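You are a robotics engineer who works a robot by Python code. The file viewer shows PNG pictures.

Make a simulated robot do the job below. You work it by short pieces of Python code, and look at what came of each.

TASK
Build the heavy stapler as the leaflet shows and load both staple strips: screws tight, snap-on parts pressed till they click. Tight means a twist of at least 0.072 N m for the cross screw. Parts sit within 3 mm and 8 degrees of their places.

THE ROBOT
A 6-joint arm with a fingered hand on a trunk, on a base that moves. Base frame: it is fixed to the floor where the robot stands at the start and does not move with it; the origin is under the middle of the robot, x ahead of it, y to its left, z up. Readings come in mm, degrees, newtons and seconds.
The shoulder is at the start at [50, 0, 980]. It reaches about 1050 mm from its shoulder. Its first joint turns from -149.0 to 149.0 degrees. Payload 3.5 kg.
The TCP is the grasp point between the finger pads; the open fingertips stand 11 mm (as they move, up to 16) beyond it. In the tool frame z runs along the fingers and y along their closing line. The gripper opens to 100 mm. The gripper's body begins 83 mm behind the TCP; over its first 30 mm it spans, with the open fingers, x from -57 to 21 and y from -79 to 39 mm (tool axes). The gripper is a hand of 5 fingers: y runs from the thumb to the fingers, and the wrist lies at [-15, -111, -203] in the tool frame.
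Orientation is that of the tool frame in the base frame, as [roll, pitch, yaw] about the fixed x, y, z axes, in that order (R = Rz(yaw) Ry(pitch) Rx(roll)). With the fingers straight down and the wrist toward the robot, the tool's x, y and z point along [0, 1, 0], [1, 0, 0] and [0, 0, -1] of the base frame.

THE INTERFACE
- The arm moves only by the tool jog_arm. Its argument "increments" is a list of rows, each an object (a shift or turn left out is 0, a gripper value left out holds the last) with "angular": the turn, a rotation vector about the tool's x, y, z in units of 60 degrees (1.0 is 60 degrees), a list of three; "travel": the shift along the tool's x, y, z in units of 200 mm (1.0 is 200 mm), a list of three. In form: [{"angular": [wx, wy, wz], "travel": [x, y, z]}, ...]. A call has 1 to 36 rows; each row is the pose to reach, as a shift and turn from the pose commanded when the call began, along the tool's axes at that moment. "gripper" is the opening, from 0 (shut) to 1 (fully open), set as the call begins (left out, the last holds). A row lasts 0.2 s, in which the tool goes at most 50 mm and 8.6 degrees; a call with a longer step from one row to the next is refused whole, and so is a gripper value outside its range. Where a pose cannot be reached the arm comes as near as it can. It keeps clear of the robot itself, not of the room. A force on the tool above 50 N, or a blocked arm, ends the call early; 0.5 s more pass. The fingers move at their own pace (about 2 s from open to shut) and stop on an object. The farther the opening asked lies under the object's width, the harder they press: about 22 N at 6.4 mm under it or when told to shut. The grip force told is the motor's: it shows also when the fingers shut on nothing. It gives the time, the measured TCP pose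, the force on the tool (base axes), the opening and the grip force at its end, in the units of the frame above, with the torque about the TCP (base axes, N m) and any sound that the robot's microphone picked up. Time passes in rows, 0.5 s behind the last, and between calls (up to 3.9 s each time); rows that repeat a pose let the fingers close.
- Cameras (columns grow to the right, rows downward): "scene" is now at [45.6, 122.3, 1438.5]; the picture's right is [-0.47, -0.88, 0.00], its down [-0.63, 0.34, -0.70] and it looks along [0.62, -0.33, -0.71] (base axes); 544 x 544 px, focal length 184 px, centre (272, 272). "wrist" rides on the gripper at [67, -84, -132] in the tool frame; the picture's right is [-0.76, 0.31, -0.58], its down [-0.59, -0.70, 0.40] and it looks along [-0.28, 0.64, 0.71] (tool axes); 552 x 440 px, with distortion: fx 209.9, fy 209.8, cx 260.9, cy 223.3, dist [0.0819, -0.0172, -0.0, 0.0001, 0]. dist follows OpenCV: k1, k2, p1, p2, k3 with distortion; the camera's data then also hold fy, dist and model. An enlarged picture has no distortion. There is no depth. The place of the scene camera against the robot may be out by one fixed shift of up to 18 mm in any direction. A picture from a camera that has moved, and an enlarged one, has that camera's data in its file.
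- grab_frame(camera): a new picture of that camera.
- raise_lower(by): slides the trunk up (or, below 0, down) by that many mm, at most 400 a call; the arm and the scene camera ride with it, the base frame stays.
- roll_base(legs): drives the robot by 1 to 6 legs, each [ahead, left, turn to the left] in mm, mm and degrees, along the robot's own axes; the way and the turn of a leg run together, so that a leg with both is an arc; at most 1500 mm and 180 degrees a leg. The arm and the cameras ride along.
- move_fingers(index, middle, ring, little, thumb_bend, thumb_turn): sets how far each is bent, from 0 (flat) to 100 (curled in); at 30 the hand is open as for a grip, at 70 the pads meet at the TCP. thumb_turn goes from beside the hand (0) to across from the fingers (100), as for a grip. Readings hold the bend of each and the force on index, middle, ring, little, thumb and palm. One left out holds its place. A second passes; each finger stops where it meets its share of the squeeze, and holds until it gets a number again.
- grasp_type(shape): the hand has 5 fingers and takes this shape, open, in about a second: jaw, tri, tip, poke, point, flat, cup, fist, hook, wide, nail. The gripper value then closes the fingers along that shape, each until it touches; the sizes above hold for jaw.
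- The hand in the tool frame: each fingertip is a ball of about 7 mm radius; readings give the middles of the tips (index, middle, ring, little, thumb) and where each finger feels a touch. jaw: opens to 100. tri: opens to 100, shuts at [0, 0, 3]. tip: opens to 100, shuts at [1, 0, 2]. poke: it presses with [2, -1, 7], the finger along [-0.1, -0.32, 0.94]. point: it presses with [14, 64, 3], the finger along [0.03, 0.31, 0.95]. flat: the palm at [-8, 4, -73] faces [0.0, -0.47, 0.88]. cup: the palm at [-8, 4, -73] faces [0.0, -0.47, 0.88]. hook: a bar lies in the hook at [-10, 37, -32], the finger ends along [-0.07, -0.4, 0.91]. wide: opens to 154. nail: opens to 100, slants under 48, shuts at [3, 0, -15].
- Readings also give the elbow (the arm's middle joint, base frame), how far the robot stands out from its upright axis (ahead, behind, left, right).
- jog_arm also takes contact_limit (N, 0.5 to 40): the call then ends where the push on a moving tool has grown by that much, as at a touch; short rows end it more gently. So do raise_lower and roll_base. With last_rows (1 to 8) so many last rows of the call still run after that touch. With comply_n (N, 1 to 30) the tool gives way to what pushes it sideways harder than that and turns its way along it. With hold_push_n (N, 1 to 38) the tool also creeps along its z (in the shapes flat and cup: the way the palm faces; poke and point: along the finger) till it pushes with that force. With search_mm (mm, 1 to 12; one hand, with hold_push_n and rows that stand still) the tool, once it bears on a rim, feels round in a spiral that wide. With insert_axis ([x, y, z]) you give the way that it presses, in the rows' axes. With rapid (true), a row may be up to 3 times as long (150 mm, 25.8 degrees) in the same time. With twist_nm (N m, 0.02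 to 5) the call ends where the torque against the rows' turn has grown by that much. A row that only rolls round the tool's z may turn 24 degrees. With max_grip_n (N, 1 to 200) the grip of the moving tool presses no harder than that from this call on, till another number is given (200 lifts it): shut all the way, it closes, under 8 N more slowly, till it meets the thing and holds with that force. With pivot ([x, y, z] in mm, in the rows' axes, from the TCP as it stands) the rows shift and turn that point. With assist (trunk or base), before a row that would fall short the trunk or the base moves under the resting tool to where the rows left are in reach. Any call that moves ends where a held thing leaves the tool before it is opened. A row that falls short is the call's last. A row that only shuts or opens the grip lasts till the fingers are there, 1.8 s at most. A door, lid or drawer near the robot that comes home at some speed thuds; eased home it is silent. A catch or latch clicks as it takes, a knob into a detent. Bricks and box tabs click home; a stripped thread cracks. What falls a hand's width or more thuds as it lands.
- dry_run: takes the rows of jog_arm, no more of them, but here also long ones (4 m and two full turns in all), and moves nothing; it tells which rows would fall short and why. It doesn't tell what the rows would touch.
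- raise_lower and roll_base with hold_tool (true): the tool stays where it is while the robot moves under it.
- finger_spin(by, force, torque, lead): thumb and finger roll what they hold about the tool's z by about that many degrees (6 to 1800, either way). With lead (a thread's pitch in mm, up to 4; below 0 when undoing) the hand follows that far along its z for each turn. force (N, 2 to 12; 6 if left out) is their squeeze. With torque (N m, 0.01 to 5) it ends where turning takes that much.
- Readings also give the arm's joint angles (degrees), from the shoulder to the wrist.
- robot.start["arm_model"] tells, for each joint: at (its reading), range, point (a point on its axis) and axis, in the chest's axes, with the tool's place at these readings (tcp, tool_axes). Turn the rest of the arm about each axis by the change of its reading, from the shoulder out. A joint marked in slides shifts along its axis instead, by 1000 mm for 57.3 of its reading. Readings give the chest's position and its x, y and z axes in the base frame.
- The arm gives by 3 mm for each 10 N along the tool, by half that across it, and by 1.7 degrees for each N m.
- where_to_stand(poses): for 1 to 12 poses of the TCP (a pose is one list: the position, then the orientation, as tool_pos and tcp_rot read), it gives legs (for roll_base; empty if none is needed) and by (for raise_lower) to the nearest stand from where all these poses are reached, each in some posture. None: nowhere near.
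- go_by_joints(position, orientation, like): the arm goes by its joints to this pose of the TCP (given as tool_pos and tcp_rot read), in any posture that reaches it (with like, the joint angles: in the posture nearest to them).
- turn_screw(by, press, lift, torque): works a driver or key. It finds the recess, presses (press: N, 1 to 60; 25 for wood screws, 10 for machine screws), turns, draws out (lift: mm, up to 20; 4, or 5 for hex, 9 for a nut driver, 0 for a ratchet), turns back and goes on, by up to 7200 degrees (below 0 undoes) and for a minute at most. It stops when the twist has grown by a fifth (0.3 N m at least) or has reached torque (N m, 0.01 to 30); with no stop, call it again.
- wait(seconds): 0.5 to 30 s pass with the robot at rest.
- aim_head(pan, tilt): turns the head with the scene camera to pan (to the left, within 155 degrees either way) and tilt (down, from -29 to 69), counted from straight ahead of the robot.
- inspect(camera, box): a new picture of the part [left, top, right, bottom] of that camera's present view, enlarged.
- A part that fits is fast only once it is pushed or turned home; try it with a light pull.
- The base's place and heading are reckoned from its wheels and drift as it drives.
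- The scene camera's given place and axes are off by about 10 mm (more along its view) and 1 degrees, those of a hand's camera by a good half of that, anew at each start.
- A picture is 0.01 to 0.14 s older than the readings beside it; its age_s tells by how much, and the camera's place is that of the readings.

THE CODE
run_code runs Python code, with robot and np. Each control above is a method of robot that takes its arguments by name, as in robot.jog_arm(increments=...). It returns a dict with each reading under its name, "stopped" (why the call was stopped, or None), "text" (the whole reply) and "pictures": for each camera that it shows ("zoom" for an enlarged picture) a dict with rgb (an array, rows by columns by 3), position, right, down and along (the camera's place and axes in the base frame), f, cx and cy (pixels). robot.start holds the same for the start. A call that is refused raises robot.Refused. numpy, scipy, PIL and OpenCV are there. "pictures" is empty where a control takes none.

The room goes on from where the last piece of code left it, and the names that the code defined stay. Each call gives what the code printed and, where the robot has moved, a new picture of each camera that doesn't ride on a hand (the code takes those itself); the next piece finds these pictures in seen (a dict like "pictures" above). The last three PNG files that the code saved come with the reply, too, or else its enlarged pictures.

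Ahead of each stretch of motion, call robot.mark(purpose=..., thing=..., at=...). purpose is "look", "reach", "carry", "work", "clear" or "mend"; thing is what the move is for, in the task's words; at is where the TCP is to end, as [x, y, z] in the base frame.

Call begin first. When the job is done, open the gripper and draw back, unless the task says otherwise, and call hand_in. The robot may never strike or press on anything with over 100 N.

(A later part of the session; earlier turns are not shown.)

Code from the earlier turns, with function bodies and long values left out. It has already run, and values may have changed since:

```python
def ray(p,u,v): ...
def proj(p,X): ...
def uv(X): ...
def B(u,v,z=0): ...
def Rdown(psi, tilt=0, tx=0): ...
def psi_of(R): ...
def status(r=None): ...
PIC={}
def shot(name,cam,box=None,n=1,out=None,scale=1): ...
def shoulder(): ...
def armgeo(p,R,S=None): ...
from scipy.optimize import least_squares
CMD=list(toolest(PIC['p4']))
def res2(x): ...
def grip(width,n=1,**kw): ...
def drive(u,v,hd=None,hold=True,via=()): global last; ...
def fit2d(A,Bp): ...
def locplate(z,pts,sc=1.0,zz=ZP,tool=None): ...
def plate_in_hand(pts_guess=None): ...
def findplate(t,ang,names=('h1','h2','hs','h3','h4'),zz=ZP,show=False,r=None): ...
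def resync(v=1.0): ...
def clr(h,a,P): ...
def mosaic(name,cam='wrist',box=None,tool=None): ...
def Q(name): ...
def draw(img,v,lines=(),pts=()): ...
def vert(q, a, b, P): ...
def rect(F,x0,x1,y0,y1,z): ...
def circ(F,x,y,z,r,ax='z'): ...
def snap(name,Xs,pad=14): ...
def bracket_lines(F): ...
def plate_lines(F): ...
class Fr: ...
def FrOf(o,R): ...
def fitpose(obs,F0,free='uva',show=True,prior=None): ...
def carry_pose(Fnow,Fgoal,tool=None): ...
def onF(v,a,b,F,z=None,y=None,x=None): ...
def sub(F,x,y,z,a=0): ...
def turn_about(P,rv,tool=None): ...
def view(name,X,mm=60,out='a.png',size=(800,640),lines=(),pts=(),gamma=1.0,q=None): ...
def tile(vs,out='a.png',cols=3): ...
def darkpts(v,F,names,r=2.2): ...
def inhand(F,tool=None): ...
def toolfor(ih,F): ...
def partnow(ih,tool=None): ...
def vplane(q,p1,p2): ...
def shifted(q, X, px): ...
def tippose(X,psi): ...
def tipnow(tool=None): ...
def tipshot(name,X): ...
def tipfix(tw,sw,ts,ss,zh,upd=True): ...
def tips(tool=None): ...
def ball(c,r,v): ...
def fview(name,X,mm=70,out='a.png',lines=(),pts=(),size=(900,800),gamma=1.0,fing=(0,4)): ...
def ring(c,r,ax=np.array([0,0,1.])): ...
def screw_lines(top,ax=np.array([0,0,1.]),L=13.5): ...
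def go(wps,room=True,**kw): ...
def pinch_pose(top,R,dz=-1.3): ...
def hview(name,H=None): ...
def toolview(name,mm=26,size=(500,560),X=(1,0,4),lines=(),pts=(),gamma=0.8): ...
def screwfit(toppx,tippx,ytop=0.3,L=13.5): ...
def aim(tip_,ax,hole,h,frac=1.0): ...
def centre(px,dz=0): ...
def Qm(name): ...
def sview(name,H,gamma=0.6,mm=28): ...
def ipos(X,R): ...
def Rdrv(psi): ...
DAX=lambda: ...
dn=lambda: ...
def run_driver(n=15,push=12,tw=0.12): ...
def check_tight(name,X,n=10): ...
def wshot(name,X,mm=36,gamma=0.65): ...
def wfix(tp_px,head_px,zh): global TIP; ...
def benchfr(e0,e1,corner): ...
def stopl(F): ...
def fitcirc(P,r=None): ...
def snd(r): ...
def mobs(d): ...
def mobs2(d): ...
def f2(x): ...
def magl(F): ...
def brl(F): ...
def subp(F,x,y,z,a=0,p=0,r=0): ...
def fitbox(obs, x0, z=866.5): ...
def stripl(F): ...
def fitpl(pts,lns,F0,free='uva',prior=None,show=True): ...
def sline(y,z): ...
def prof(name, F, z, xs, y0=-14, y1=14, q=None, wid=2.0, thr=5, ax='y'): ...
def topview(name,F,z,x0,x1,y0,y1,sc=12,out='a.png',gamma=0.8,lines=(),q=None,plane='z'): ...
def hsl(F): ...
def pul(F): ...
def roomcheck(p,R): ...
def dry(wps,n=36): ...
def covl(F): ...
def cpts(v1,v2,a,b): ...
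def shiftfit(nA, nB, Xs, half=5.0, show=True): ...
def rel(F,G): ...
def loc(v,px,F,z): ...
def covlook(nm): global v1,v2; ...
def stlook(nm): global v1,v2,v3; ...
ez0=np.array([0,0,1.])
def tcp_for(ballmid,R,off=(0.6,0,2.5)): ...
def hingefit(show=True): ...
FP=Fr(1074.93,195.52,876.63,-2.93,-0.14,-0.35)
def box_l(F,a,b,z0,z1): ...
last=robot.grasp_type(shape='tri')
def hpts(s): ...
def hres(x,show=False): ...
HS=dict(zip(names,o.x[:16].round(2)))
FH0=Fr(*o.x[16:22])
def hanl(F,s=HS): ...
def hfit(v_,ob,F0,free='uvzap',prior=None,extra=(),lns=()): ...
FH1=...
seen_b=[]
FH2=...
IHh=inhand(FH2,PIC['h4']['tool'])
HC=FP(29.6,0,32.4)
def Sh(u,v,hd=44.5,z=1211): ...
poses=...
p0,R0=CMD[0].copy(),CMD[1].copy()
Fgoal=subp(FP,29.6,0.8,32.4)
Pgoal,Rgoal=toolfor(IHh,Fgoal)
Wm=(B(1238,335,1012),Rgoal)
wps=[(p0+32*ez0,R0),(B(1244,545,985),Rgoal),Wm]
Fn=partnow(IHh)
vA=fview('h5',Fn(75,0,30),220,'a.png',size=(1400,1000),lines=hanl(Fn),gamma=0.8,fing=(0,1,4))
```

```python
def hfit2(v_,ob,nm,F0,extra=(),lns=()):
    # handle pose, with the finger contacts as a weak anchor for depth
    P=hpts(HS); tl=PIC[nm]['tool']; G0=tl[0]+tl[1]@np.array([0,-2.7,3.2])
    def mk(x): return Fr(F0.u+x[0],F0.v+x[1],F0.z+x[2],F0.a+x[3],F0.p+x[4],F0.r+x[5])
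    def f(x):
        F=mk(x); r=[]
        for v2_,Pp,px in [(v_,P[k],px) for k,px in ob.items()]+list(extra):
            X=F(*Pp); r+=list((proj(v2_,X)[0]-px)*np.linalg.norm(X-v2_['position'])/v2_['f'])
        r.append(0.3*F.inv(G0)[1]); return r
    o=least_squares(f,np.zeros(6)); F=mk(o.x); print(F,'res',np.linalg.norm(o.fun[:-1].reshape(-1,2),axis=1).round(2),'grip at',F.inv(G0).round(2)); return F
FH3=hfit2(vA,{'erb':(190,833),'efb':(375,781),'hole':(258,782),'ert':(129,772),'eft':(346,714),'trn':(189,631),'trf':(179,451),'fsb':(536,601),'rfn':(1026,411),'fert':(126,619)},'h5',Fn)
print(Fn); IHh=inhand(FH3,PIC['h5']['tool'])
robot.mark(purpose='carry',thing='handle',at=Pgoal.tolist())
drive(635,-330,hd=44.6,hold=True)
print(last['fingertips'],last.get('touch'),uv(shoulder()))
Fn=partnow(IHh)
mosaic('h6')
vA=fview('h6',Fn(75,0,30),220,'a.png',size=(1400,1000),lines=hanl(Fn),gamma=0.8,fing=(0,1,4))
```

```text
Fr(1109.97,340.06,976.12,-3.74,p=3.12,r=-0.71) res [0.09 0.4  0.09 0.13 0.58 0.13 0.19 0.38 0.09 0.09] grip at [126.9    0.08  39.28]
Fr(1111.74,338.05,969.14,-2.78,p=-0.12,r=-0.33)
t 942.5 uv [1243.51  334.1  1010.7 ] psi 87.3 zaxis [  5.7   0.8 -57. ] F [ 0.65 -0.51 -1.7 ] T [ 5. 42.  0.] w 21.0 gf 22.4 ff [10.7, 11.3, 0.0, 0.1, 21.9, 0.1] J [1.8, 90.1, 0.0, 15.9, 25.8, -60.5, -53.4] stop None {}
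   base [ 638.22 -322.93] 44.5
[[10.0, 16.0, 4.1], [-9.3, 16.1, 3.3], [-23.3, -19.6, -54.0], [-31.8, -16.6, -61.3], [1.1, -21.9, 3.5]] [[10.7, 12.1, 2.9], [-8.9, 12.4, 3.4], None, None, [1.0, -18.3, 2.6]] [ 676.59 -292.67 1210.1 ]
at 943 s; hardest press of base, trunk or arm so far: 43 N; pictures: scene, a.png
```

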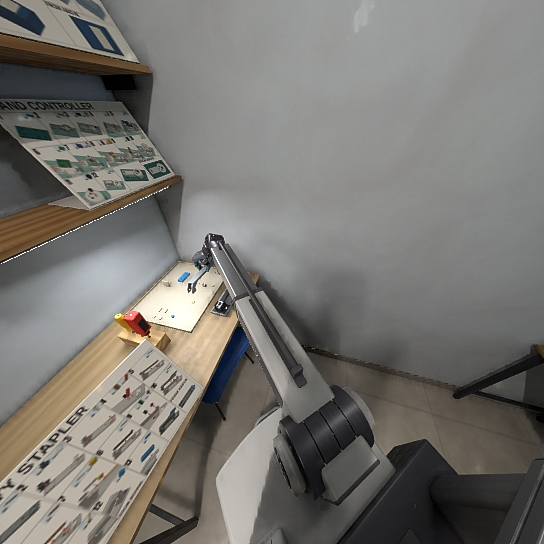

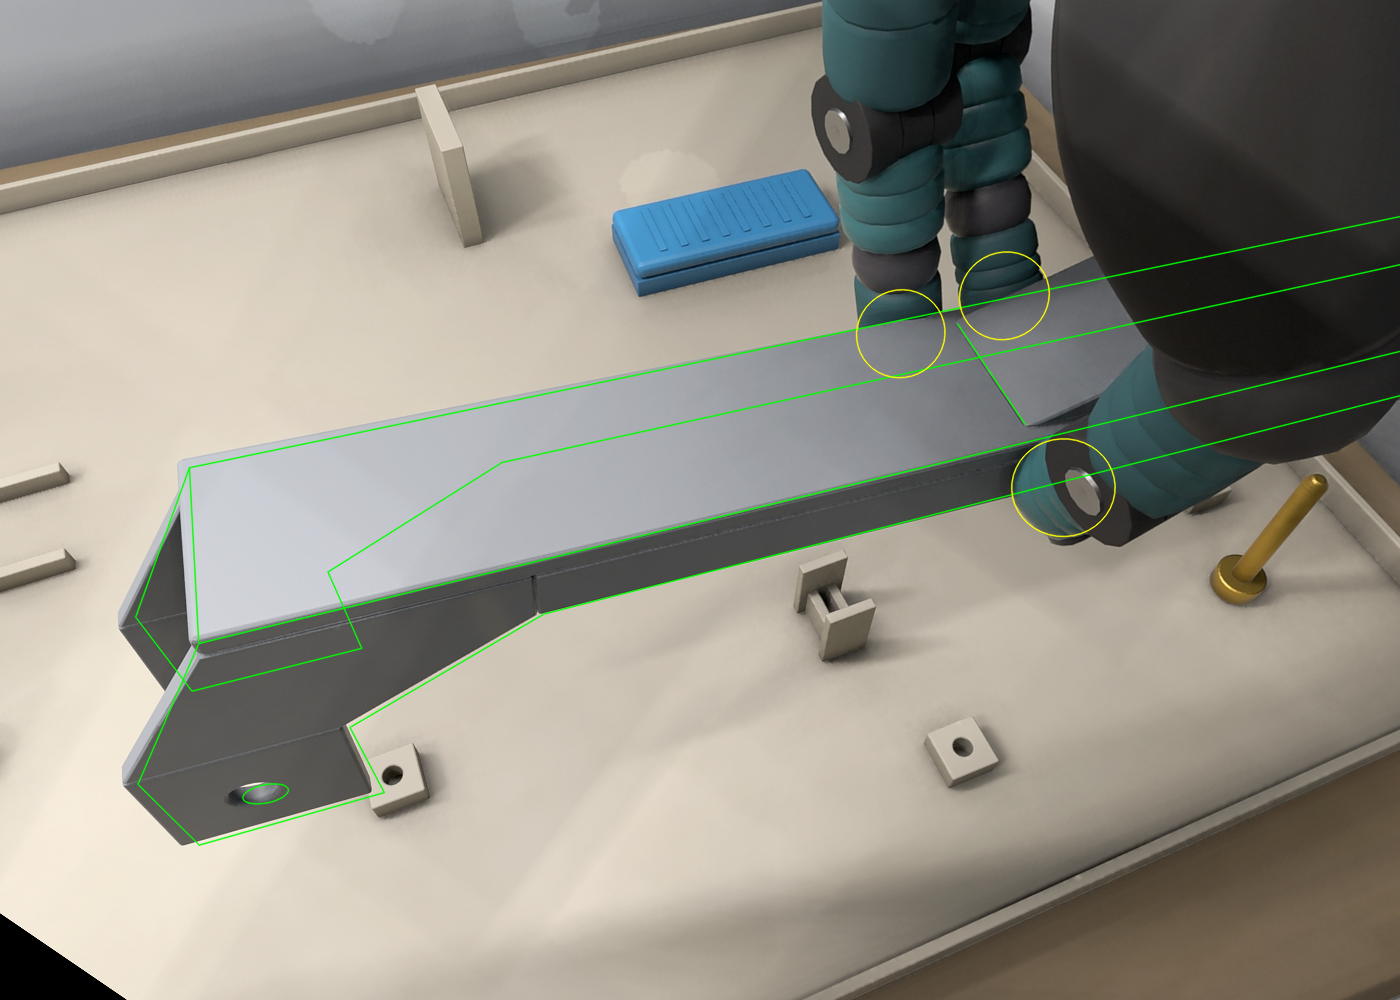

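```python
FH4=hfit2(vA,{'erb':(183,846),'efb':(371,792),'hole':(252,794),'ert':(123,783),'eft':(343,724),'trn':(188,640),'trf':(177,461),'fsb':(537,614),'rfn':(1027,425),'fert':(120,628)},'h6',Fn)
IHh=inhand(FH4,PIC['h6']['tool'])
v5=view('h5',partnow(inhand(FH3,PIC['h5']['tool']),PIC['h5']['tool'])(75,0,30),220,None,size=(1400,1000))
vv5=fview('h5',B(1186.7,334.4,999.3),220,None,size=(1400,1000))
pts5=[B(1238.3,514.9,866.5),B(1186.3,564.5,866.5),B(1360,337,869),B(1243.5,365,880)]
D=shiftfit('h5','h6',pts5,half=9)
FPn=Fr(*(uv(FP(0,0,0)+D*np.array([1,1,0]))),FP.a,FP.p,FP.r); print(FPn)
Fg=subp(FPn,29.6,0.8,32.4+33,p=-0.5); Ph,Rh=toolfor(IHh,Fg); print(uv(Ph),armgeo(Ph,Rh),uv(Rh[:,2])*57.3)
robot.mark(purpose='carry',thing='handle',at=(Ph-33*ez0).tolist())
go([(Ph+B(0,30,16)-B(0,0,0),Rh),(Ph,Rh)],step=30,blend=14)
print(last['fingertips'],last.get('touch'))
mosaic('h7'); Fn=partnow(IHh)
vA=fview('h7',Fn(75,0,10),260,'a.png',size=(1400,1000),lines=hanl(Fn)+[(l,(255,0,0)) for l in brl(FPn)],gamma=0.7,fing=(0,1,4))
v2=view('h7',FPn(32,-5,50),110,'b.png',size=(1100,1200),gamma=0.6)
```

```text
Fr(1114.90,338.40,977.51,-3.47,p=3.90,r=-0.17) res [0.18 0.31 0.12 0.19 0.62 0.08 0.16 0.45 0.2  0.01] grip at [127.51   0.57  38.64]
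   match 1.0 10 -5
   match 1.0 9 -2
   match 0.99 -3 -15
   match 0.99 12 -13
shift [ 1.57  0.74 -0.07] res [0.25 0.56 0.51 0.56]
Fr(1076.50,196.26,876.63,-2.93,p=-0.14,r=-0.35)
[1232.44  192.94  985.35] {'W': array([1207.11,   79.73, 1186.09]), 'L': 649, 'elev': -2, 'bend': 59} [ 10.17   0.49 -56.39]
t 944.3 uv [1231.74  190.84  984.8 ] psi 87.7 zaxis [ 10.3   0.7 -56.4] F [-0.46  0.27 -2.3 ] T [16. 12. 20.] w 21.2 gf 22.2 ff [10.6, 10.7, 0.1, 0.0, 21.4, 0.0] J [9.3, 87.8, 0.0, 9.6, 28.1, -59.0, -64.5] stop None {}
   cmd [1232.44  192.94  985.35] meas-cmd [ 0.06 -2.12 -0.67] [ 0.17 -0.02 -0.18]
[[8.2, 15.7, 4.3], [-9.3, 16.1, 3.3], [-23.3, -19.6, -54.0], [-31.8, -16.6, -61.3], [1.1, -21.9, 3.5]] [[8.3, 11.4, 3.0], [-9.0, 10.6, 3.1], None, None, [1.2, -18.1, 2.5]]
at 944 s; hardest press of base, trunk or arm so far: 43 N; pictures: scene, a.png, b.png
```

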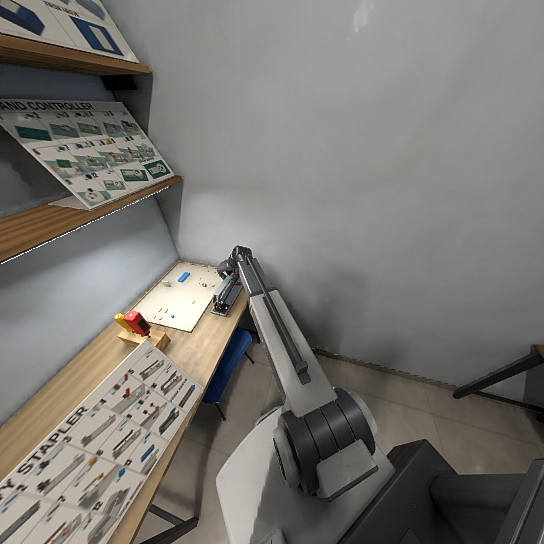

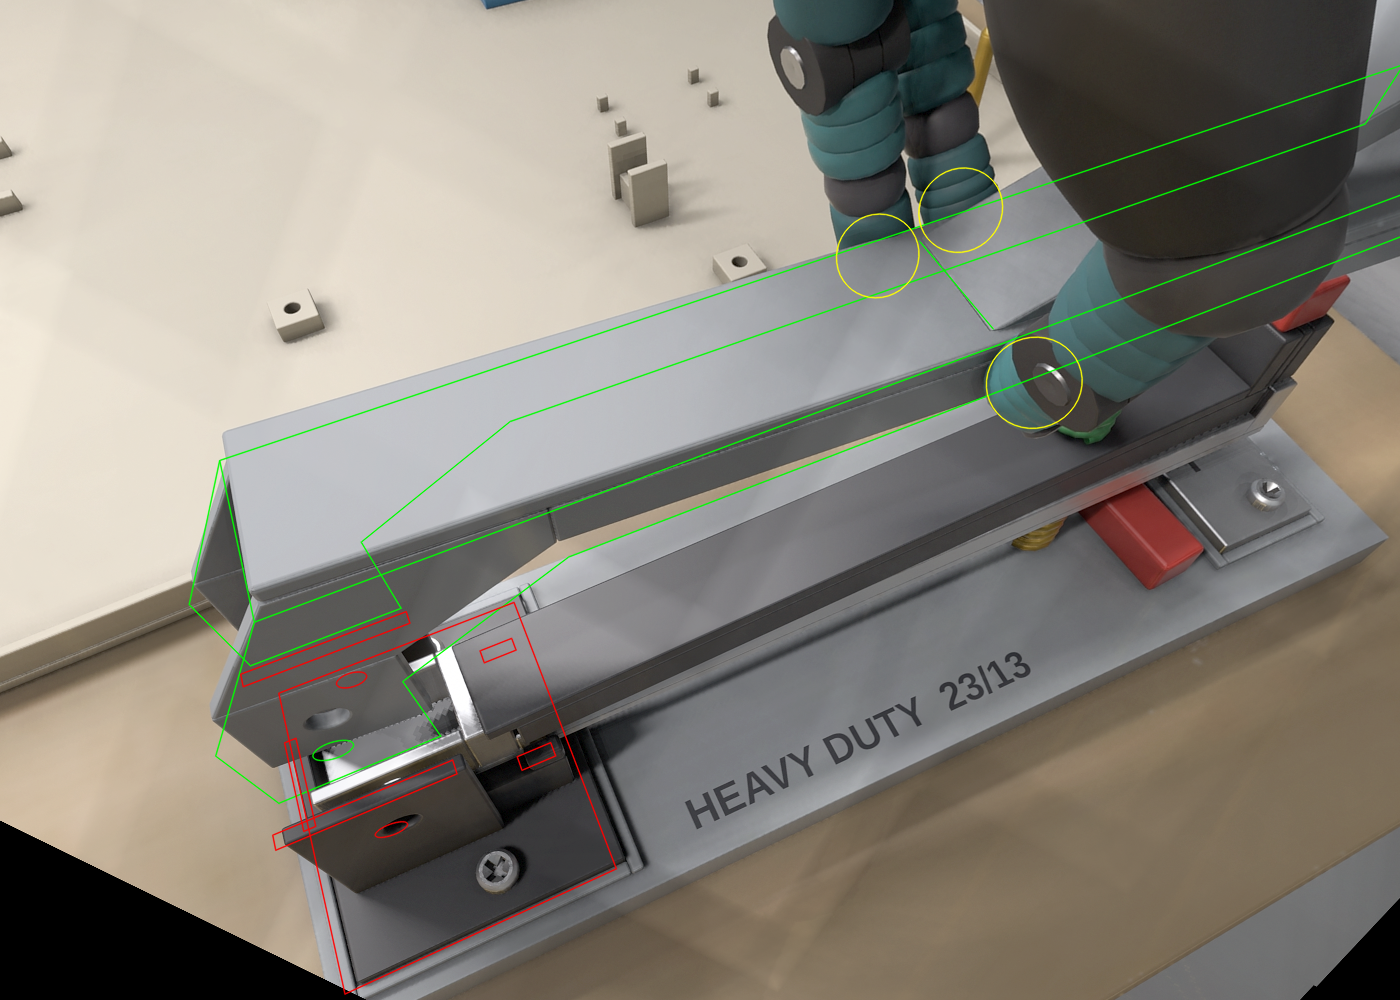

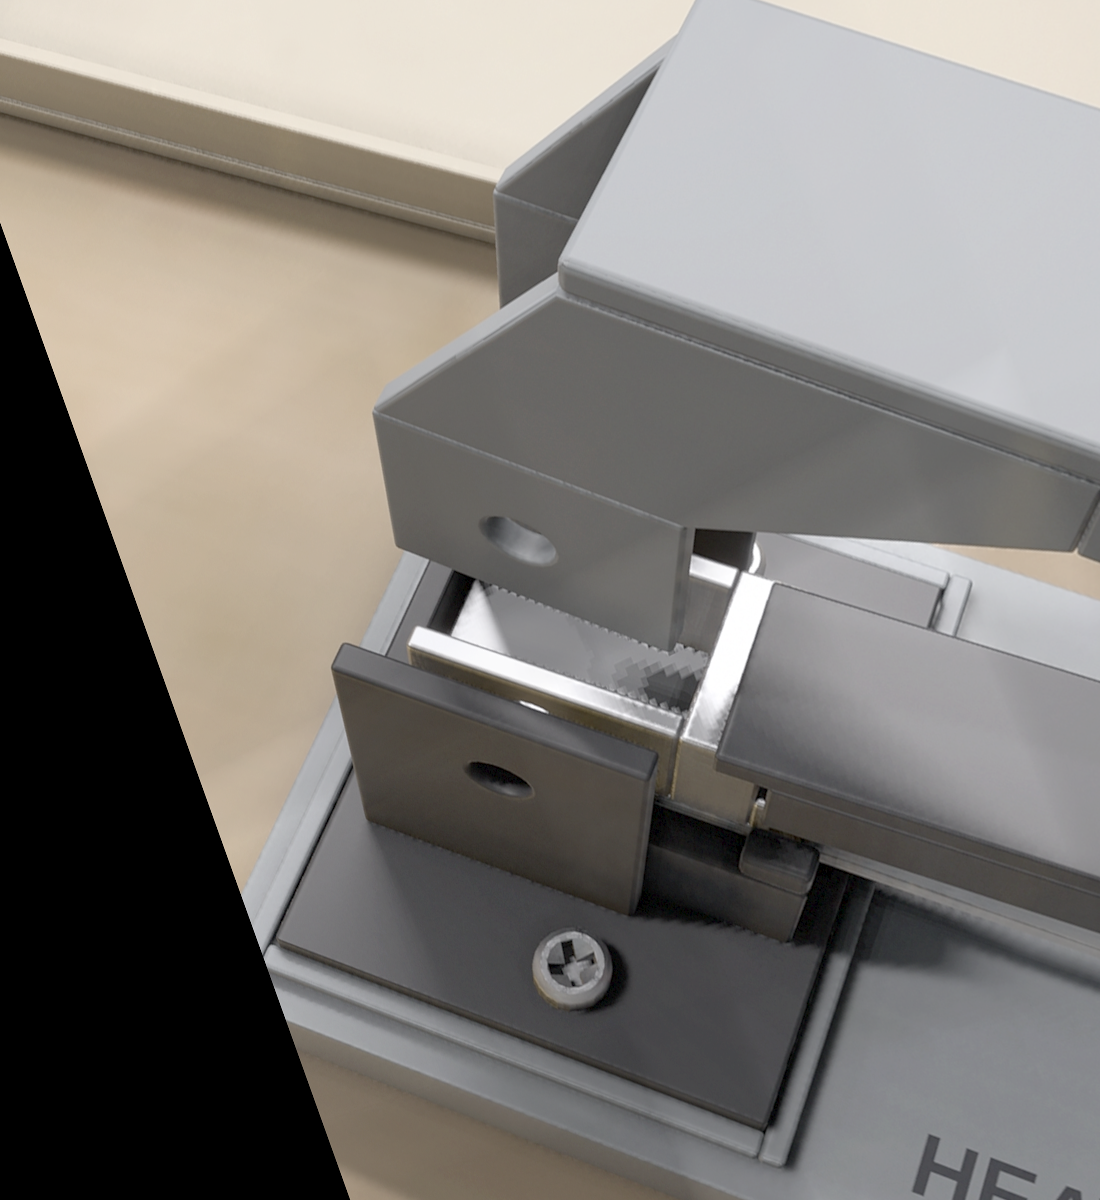

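```python
def pfit(v2,vA,c,F0,extra=(),lns=(),free='uvzapr',prior={'r':0.3,'p':0.3}):
    P={'cfo':(45.6,-18.6,46.4),'cfi':(45.6,-15.7,46.4),'cro':(11.9,-18.6,46.4),'cri':(11.9,-15.7,46.4),'hole':(29.6,-18.6,32.4),'cfb':(45.6,-18.6,4),'crb':(11.9,-18.6,4)}
    return fitpl([(v2,P[k],px) for k,px in c.items()]+list(extra),list(lns),F0,free,prior)
FP4=pfit(v2,vA,{'cfo':(648,782),'cfi':(658,756),'cro':(331,667),'cri':(342,642),'hole':(498,779),'cfb':(633,915),'crb':(366,819)},FPn,
   extra=[(vA,(288.4,-43.6,0),(1387,537))],lns=[(vA,(0,-43.6,0),(288,-43.6,0),(520,934)),(v2,(0,-43.6,0),(0,43.6,0),(330,716))])
P=hpts(HS)
FH5=hfit2(v2,{'erb':(397,547),'efb':(670,651),'hole':(518,540),'ert':(373,411),'eft':(684,529),'trn':(557,266),'fsb':(1077,551),'fert':(495,190)},'h7',Fn,extra=[(vA,P['trf'],(223,433)),(vA,P['rfn'],(994,331))])
def hrep(FH,FP_):
    for x in (0,127,170,222): print('  handle x',x,FP_.inv(FH(x,0,0)).round(2))
    print('  ear bottoms',FP_.inv(FH(-13.6,-14.4,-11.7)).round(2),FP_.inv(FH(16,-14.4,-11.7)).round(2))
hrep(FH5,FP4)
print('mag ear',onF(v2,408,647,FP4,z=40.3),onF(v2,679,740,FP4,z=40.3),onF(v2,739,568,FP4,z=40.3),'cover',onF(v2,716,759,FP4,z=43.6),onF(v2,774,583,FP4,z=43.6))
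full=robot.grab_frame(camera='scene')['pictures']['scene']; c=proj(full,FP4(90,0,50))[0]
mosaic('sc2','scene',box=[c[0]-45,c[1]-45,c[0]+45,c[1]+45])
view('sc2',FP4(100,0,50),260,'c.png',size=(1100,1000),gamma=0.7)
```

```text
Fr(1078.34,198.38,873.82,-2.97,p=-0.85,r=0.59) res [0.52 0.48 0.27 0.37 0.32 0.6  1.14 0.1 ] [ 2.19 -0.44]
Fr(1106.99,202.29,941.68,-5.48,p=-0.80,r=1.03) res [0.09 0.33 0.09 0.18 0.23 0.13 0.48 0.2  0.11 0.23] grip at [127.05   0.76  38.69]
  handle x 0 [29.41  6.08 67.37]
  handle x 127 [156.28   0.53  67.33]
  handle x 170 [199.24  -1.35  67.31]
  handle x 222 [251.19  -3.63  67.29]
  ear bottoms [15.19 -7.62 55.58] [44.76 -8.92 55.57]
mag ear [ 16.47 -11.24  40.3 ] [ 46.81 -11.01  40.3 ] [46.1  10.13 40.3 ] cover [ 51.33 -12.97  43.6 ] [50.46  8.04 43.6 ]
at 944 s; hardest press of base, trunk or arm so far: 43 N; pictures: c.png
```

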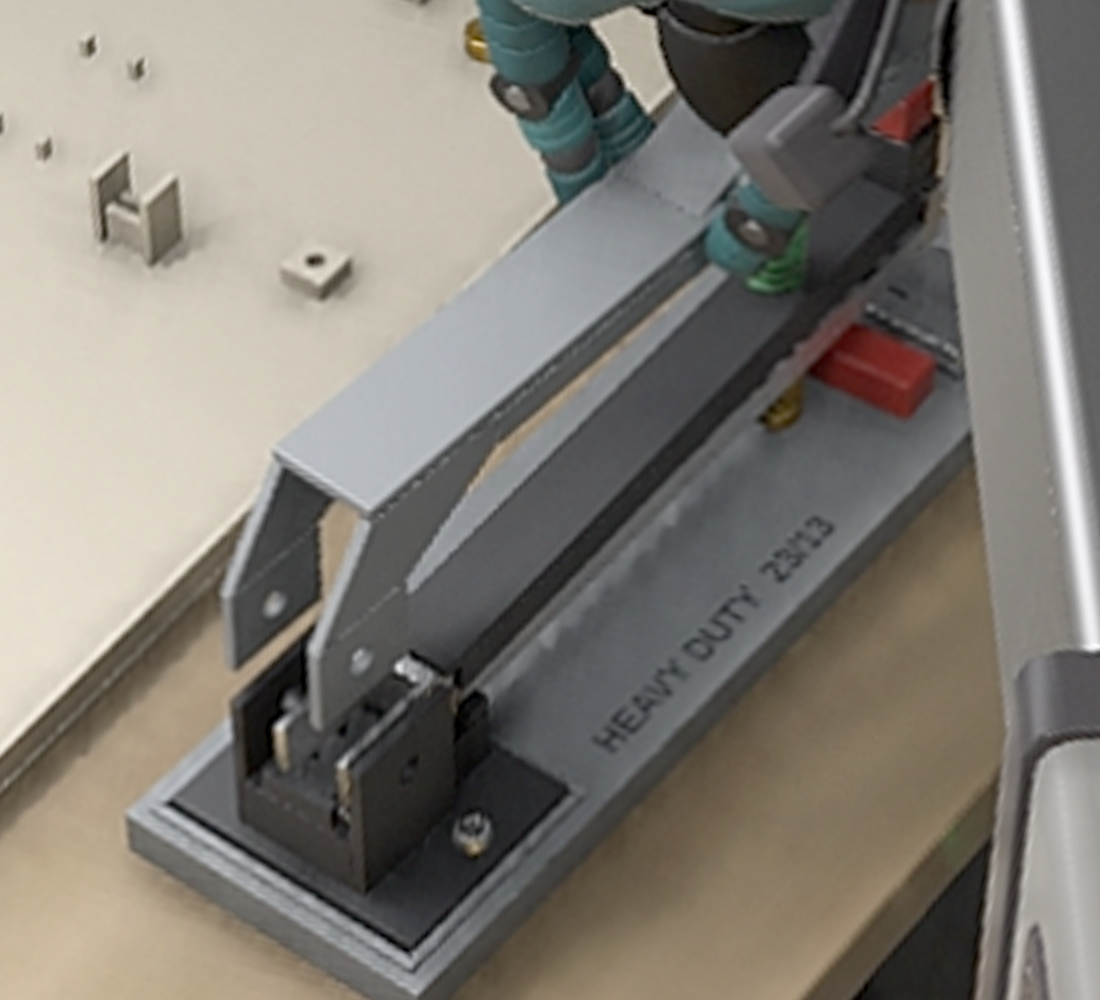

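```python
def scn(nm,n=4,X=None,mm=110,out='c.png'):
    X=FP4(20,0,45) if X is None else X
    full=robot.grab_frame(camera='scene')['pictures']['scene']; c=proj(full,X)[0]
    shot(nm,'scene',[c[0]-45,c[1]-45,c[0]+45,c[1]+45],n=n)
    return view(nm,X,mm,out,size=(1000,1100),gamma=0.6)
v3=scn('sc3',X=FP4(15,0,48),mm=110)
v4=view('h7',FP4(180,-25,20),230,'a.png',size=(1300,900),gamma=0.8)
```

```text
at 944 s; hardest press of base, trunk or arm so far: 43 N; pictures: c.png, a.png
```

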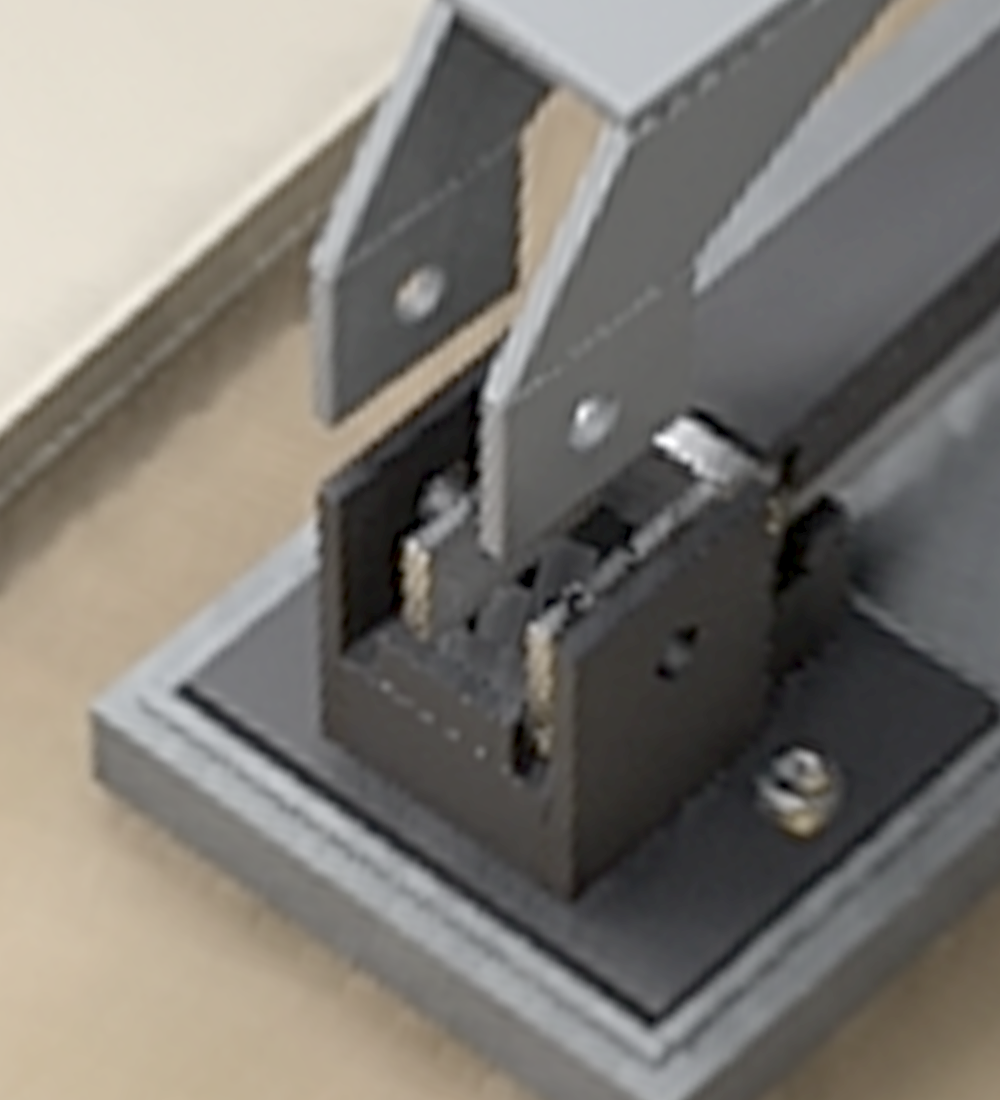

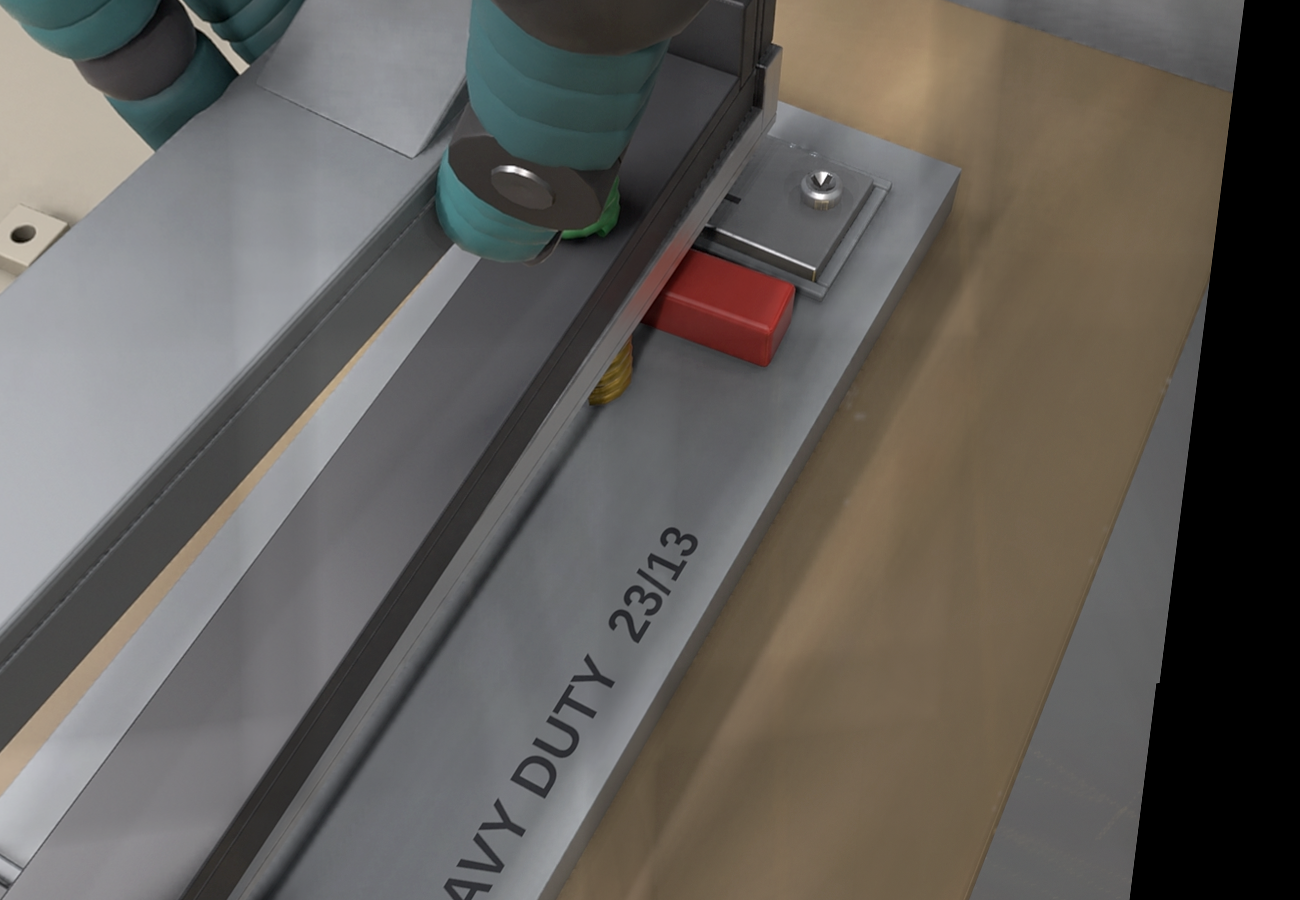

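```python
BP={'cfo':(45.6,-18.6,46.4),'cfi':(45.6,-15.7,46.4),'cro':(11.9,-18.6,46.4),'cri':(11.9,-15.7,46.4),'hole':(29.6,-18.6,32.4),'cfb':(45.6,-18.6,4),'crb':(11.9,-18.6,4),
    'fro':(11.9,18.6,46.4),'frb':(11.9,18.6,4),'pc':(288.4,-43.6,0),'prf':(0,43.6,0),'pcf':(288.4,43.6,0),'prn':(0,-43.6,0)}
HPt=hpts(HS); HPt.update({'fhole':(0,11.5,0),'fefb':(15.98,11.5,-11.66),'ferbo':(-13.62,14.38,-11.66),'ferto':(-13.62,14.38,14.14)})
def joint(bw,lw,hw_,bs,hs,FPa,FHa,nm):
    tl=PIC[nm]['tool']; G0=tl[0]+tl[1]@np.array([0,-2.8,3.2])
    def mk(F0,x): return Fr(F0.u+x[0],F0.v+x[1],F0.z+x[2],F0.a+x[3],F0.p+x[4],F0.r+x[5])
    def f(x):
        A=mk(FPa,x[:6]); Hh=mk(FHa,x[6:12]); d=x[12:15]; r=[]
        for obs,F_,PP,dd,w in ((bw,A,BP,0,1),(hw_,Hh,HPt,0,1),(bs,A,BP,d,0.6),(hs,Hh,HPt,d,0.6)):
            for v_,k,px in obs:
                X=F_(*(PP[k] if isinstance(k,str) else k))+dd; r+=list(w*(proj(v_,X)[0]-px)*np.linalg.norm(X-v_['position'])/v_['f'])
        for v_,P0,P1,px in lw:
            a_,b_=A(*P0),A(*P1); o_,d_=ray(v_,*px); n=np.cross(d_,b_-a_); r.append((a_-o_)@n/np.linalg.norm(n))
        r+=[0.3*Hh.inv(G0)[1],0.3*A.r,0.3*A.p,0.15*(A.z-877)]+list(0.01*d); return np.array(r)
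    o=least_squares(f,np.zeros(15)); A=mk(FPa,o.x[:6]); Hh=mk(FHa,o.x[6:12]); n=2*(len(bw)+len(hw_)+len(bs)+len(hs))
    print(A,Hh); print(np.linalg.norm(o.fun[:n].reshape(-1,2),axis=1).round(1),o.fun[n:n+len(lw)].round(1),'grip',Hh.inv(G0).round(1)); hrep(Hh,A); return A,Hh
def L_(v_,d): return [(v_,k,px) for k,px in d.items()]
bw=L_(v2,{'cfo':(648,782),'cfi':(658,756),'cro':(331,667),'cri':(342,642),'hole':(498,779),'cfb':(633,915),'crb':(366,819)})+[(v4,'pc',(961,170))]
lw=[(v4,(0,-43.6,0),(288,-43.6,0),(537,899)),(v2,(0,-43.6,0),(288,-43.6,0),(287,1019)),(v2,(0,-43.6,0),(0,43.6,0),(330,716)),(v4,(0,43.6,0),(288,43.6,0),(200,557))]
hw_=L_(v2,{'erb':(397,547),'efb':(670,651),'hole':(518,540),'ert':(373,411),'eft':(684,529),'trn':(557,266),'fsb':(1077,551),'fert':(495,190)})+[(vA,'trf',(223,433)),(v4,'rfn',(412,156)),(v4,'rff',(258,85))]
bs=L_(v3,{'cro':(575,660),'crb':(572,899),'fro':(318,487),'frb':(322,734),'hole':(678,650),'prf':(88,711)})
hs=L_(v3,{'erb':(500,561),'ferb':(333,427),'hole':(594,421),'fhole':(421,294),'ert':(502,402),'trn':(627,107),'fefb':(518,293)})
FP4,FH5=joint(bw,lw,hw_,bs,hs,FP4,FH5,'h7')
print('mag ear',onF(v2,408,647,FP4,z=40.3),onF(v2,679,740,FP4,z=40.3),onF(v2,739,568,FP4,z=40.3),'cover',onF(v2,716,759,FP4,z=43.6),onF(v2,774,583,FP4,z=43.6))
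```

```text
Fr(1078.35,196.54,876.68,-2.68,p=-0.12,r=-0.18) Fr(1106.87,202.39,941.34,-5.32,p=-0.71,r=0.76)
[0.2 0.2 0.2 0.3 0.2 0.2 0.3 0.1 0.  0.3 0.1 0.2 0.3 0.2 0.4 0.3 0.1 0.4
 0.1 0.4 0.6 0.2 0.2 0.2 0.6 0.3 0.1 0.3 0.1 0.  0.3 0.7] [ 0.1  0.2 -1.1 -0.3] grip [127.1   0.   39.2]
  handle x 0 [28.34  6.97 64.63]
  handle x 127 [155.2    1.11  65.93]
  handle x 170 [198.15  -0.87  66.37]
  handle x 222 [250.1   -3.27  66.91]
  ear bottoms [14.23 -6.6  52.55] [43.79 -7.97 52.86]
mag ear [ 16.49 -11.19  40.3 ] [ 46.34 -10.96  40.3 ] [45.72 10.05 40.3 ] cover [ 50.75 -12.96  43.6 ] [49.98  7.92 43.6 ]
at 944 s; hardest press of base, trunk or arm so far: 43 N; pictures: none, as the robot has not moved
```

```python
FPs=fitpl([(v_,BP[k],px) for v_,k,px in bs],[],FP4,'uv')
for px in [(556,625),(527,628),(431,545),(402,540)]: print('ear top rear',onF(v3,*px,FPs,x=16.2),onF(v3,*px,FPs,z=40.3))
for px in [(343,655),(337,497)]: print('far cheek inner',onF(v3,*px,FPs,x=11.9))
v5=view('h7',FP4(30,-12,42),45,'a.png',size=(1100,900),gamma=0.6)
```

```text
Fr(1073.34,199.57,876.68,-2.68,p=-0.12,r=-0.18) res [0.63 0.65 0.26 0.37 0.31 1.3 ] []
ear top rear [ 16.2  -12.8   44.18] [ 18.64 -10.63  40.3 ]
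ear top rear [16.2  -8.54 40.29] [16.19 -8.54 40.3 ]
ear top rear [16.2   5.68 43.25] [18.06  7.41 40.3 ]
ear top rear [16.2  10.06 40.7 ] [16.45 10.3  40.3 ]
far cheek inner [11.9  15.45 20.39]
far cheek inner [11.9  15.73 47.31]
at 944 s; hardest press of base, trunk or arm so far: 43 N; pictures: a.png
```

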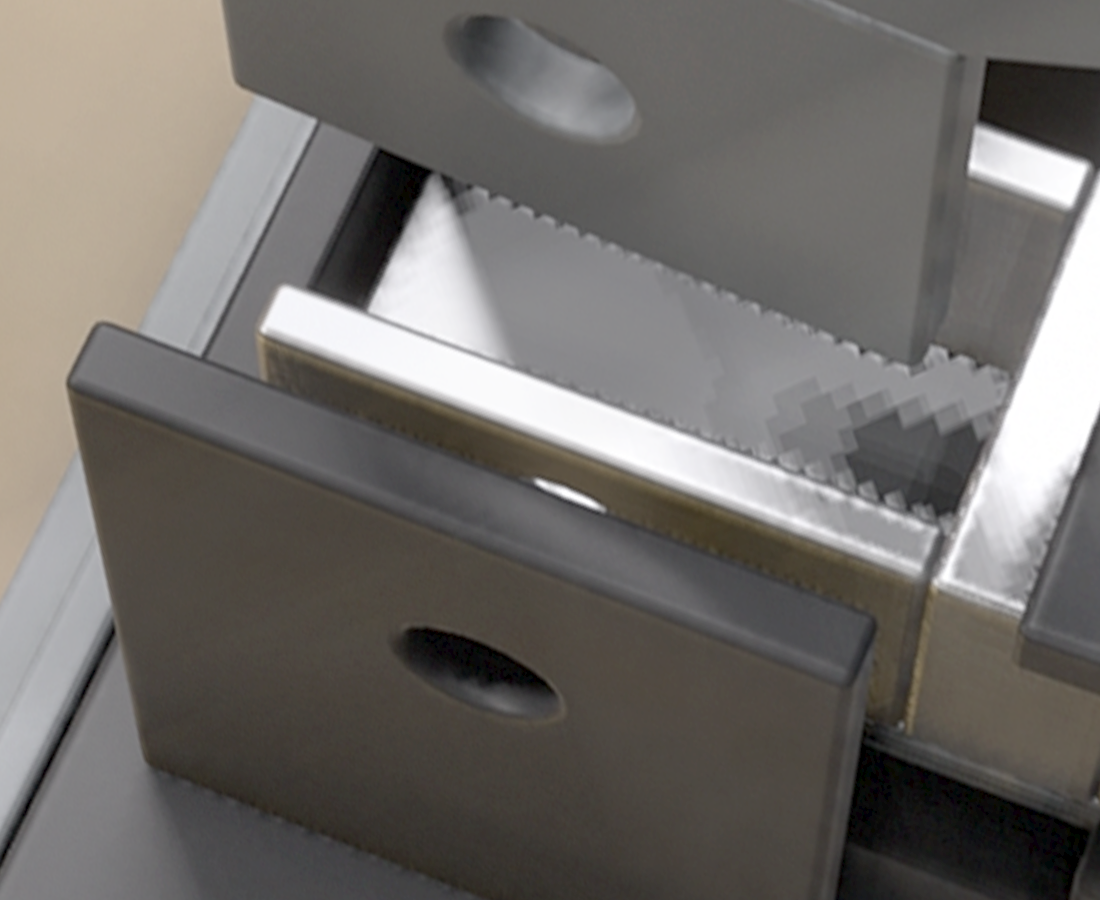

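```python
Fg=subp(FP4,29.7,-0.4,48.6+11.7,a=0.35,p=-1.2)
P1,R1=carry_pose(FH5,Fg,PIC['h7']['tool']); off=CMD[0]-PIC['h7']['tool'][0]; print(uv(off),uv(P1-CMD[0]))
go([(P1+off,R1)],step=2.5,astep=1.2,upd=False,contact_limit=3.5,hold=1)
print(last['fingertips'])
IHh=inhand(FH5,PIC['h7']['tool'])
def hlook(nm):
    global v2,v3,v4,vA
    snap(nm,[FP4(-5,-45,0),FP4(0,20,100),FP4(295,-50,0),FP4(265,10,100),FP4(150,30,110),FP4(20,-45,0)],pad=6)
    Fn=partnow(IHh)
    v2=view(nm,FP4(35,-8,48),95,'a.png',size=(1100,1200),gamma=0.6)
    v4=view(nm,FP4(190,-15,45),240,'b.png',size=(1300,1000),gamma=0.8)
    v3=scn(nm+'s',X=FP4(15,0,48),mm=110)
hlook('h8')
```

```text
[0. 0. 0.] [ 0.9  -0.15 -3.02]
t 945.7 uv [1233.29  191.28  982.3 ] psi 91.0 zaxis [ 10.4  -0.  -56.3] F [ 0.6   1.35 -2.2 ] T [11. 34. 10.] w 20.8 gf 21.6 ff [9.4, 12.3, 0.0, 0.0, 21.7, 0.0] J [9.4, 87.7, 0.0, 10.0, 28.5, -60.9, -67.8] stop None {}
   cmd [1233.34  192.8   982.33] meas-cmd [ 0.77 -1.45 -0.43] [-0.1   0.24  0.14]
[[8.2, 15.7, 4.3], [-7.1, 16.3, 2.1], [-23.3, -19.6, -54.0], [-31.8, -16.6, -61.3], [1.2, -22.6, 3.4]]
at 946 s; hardest press of base, trunk or arm so far: 43 N; pictures: scene, a.png, b.png, c.png
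```

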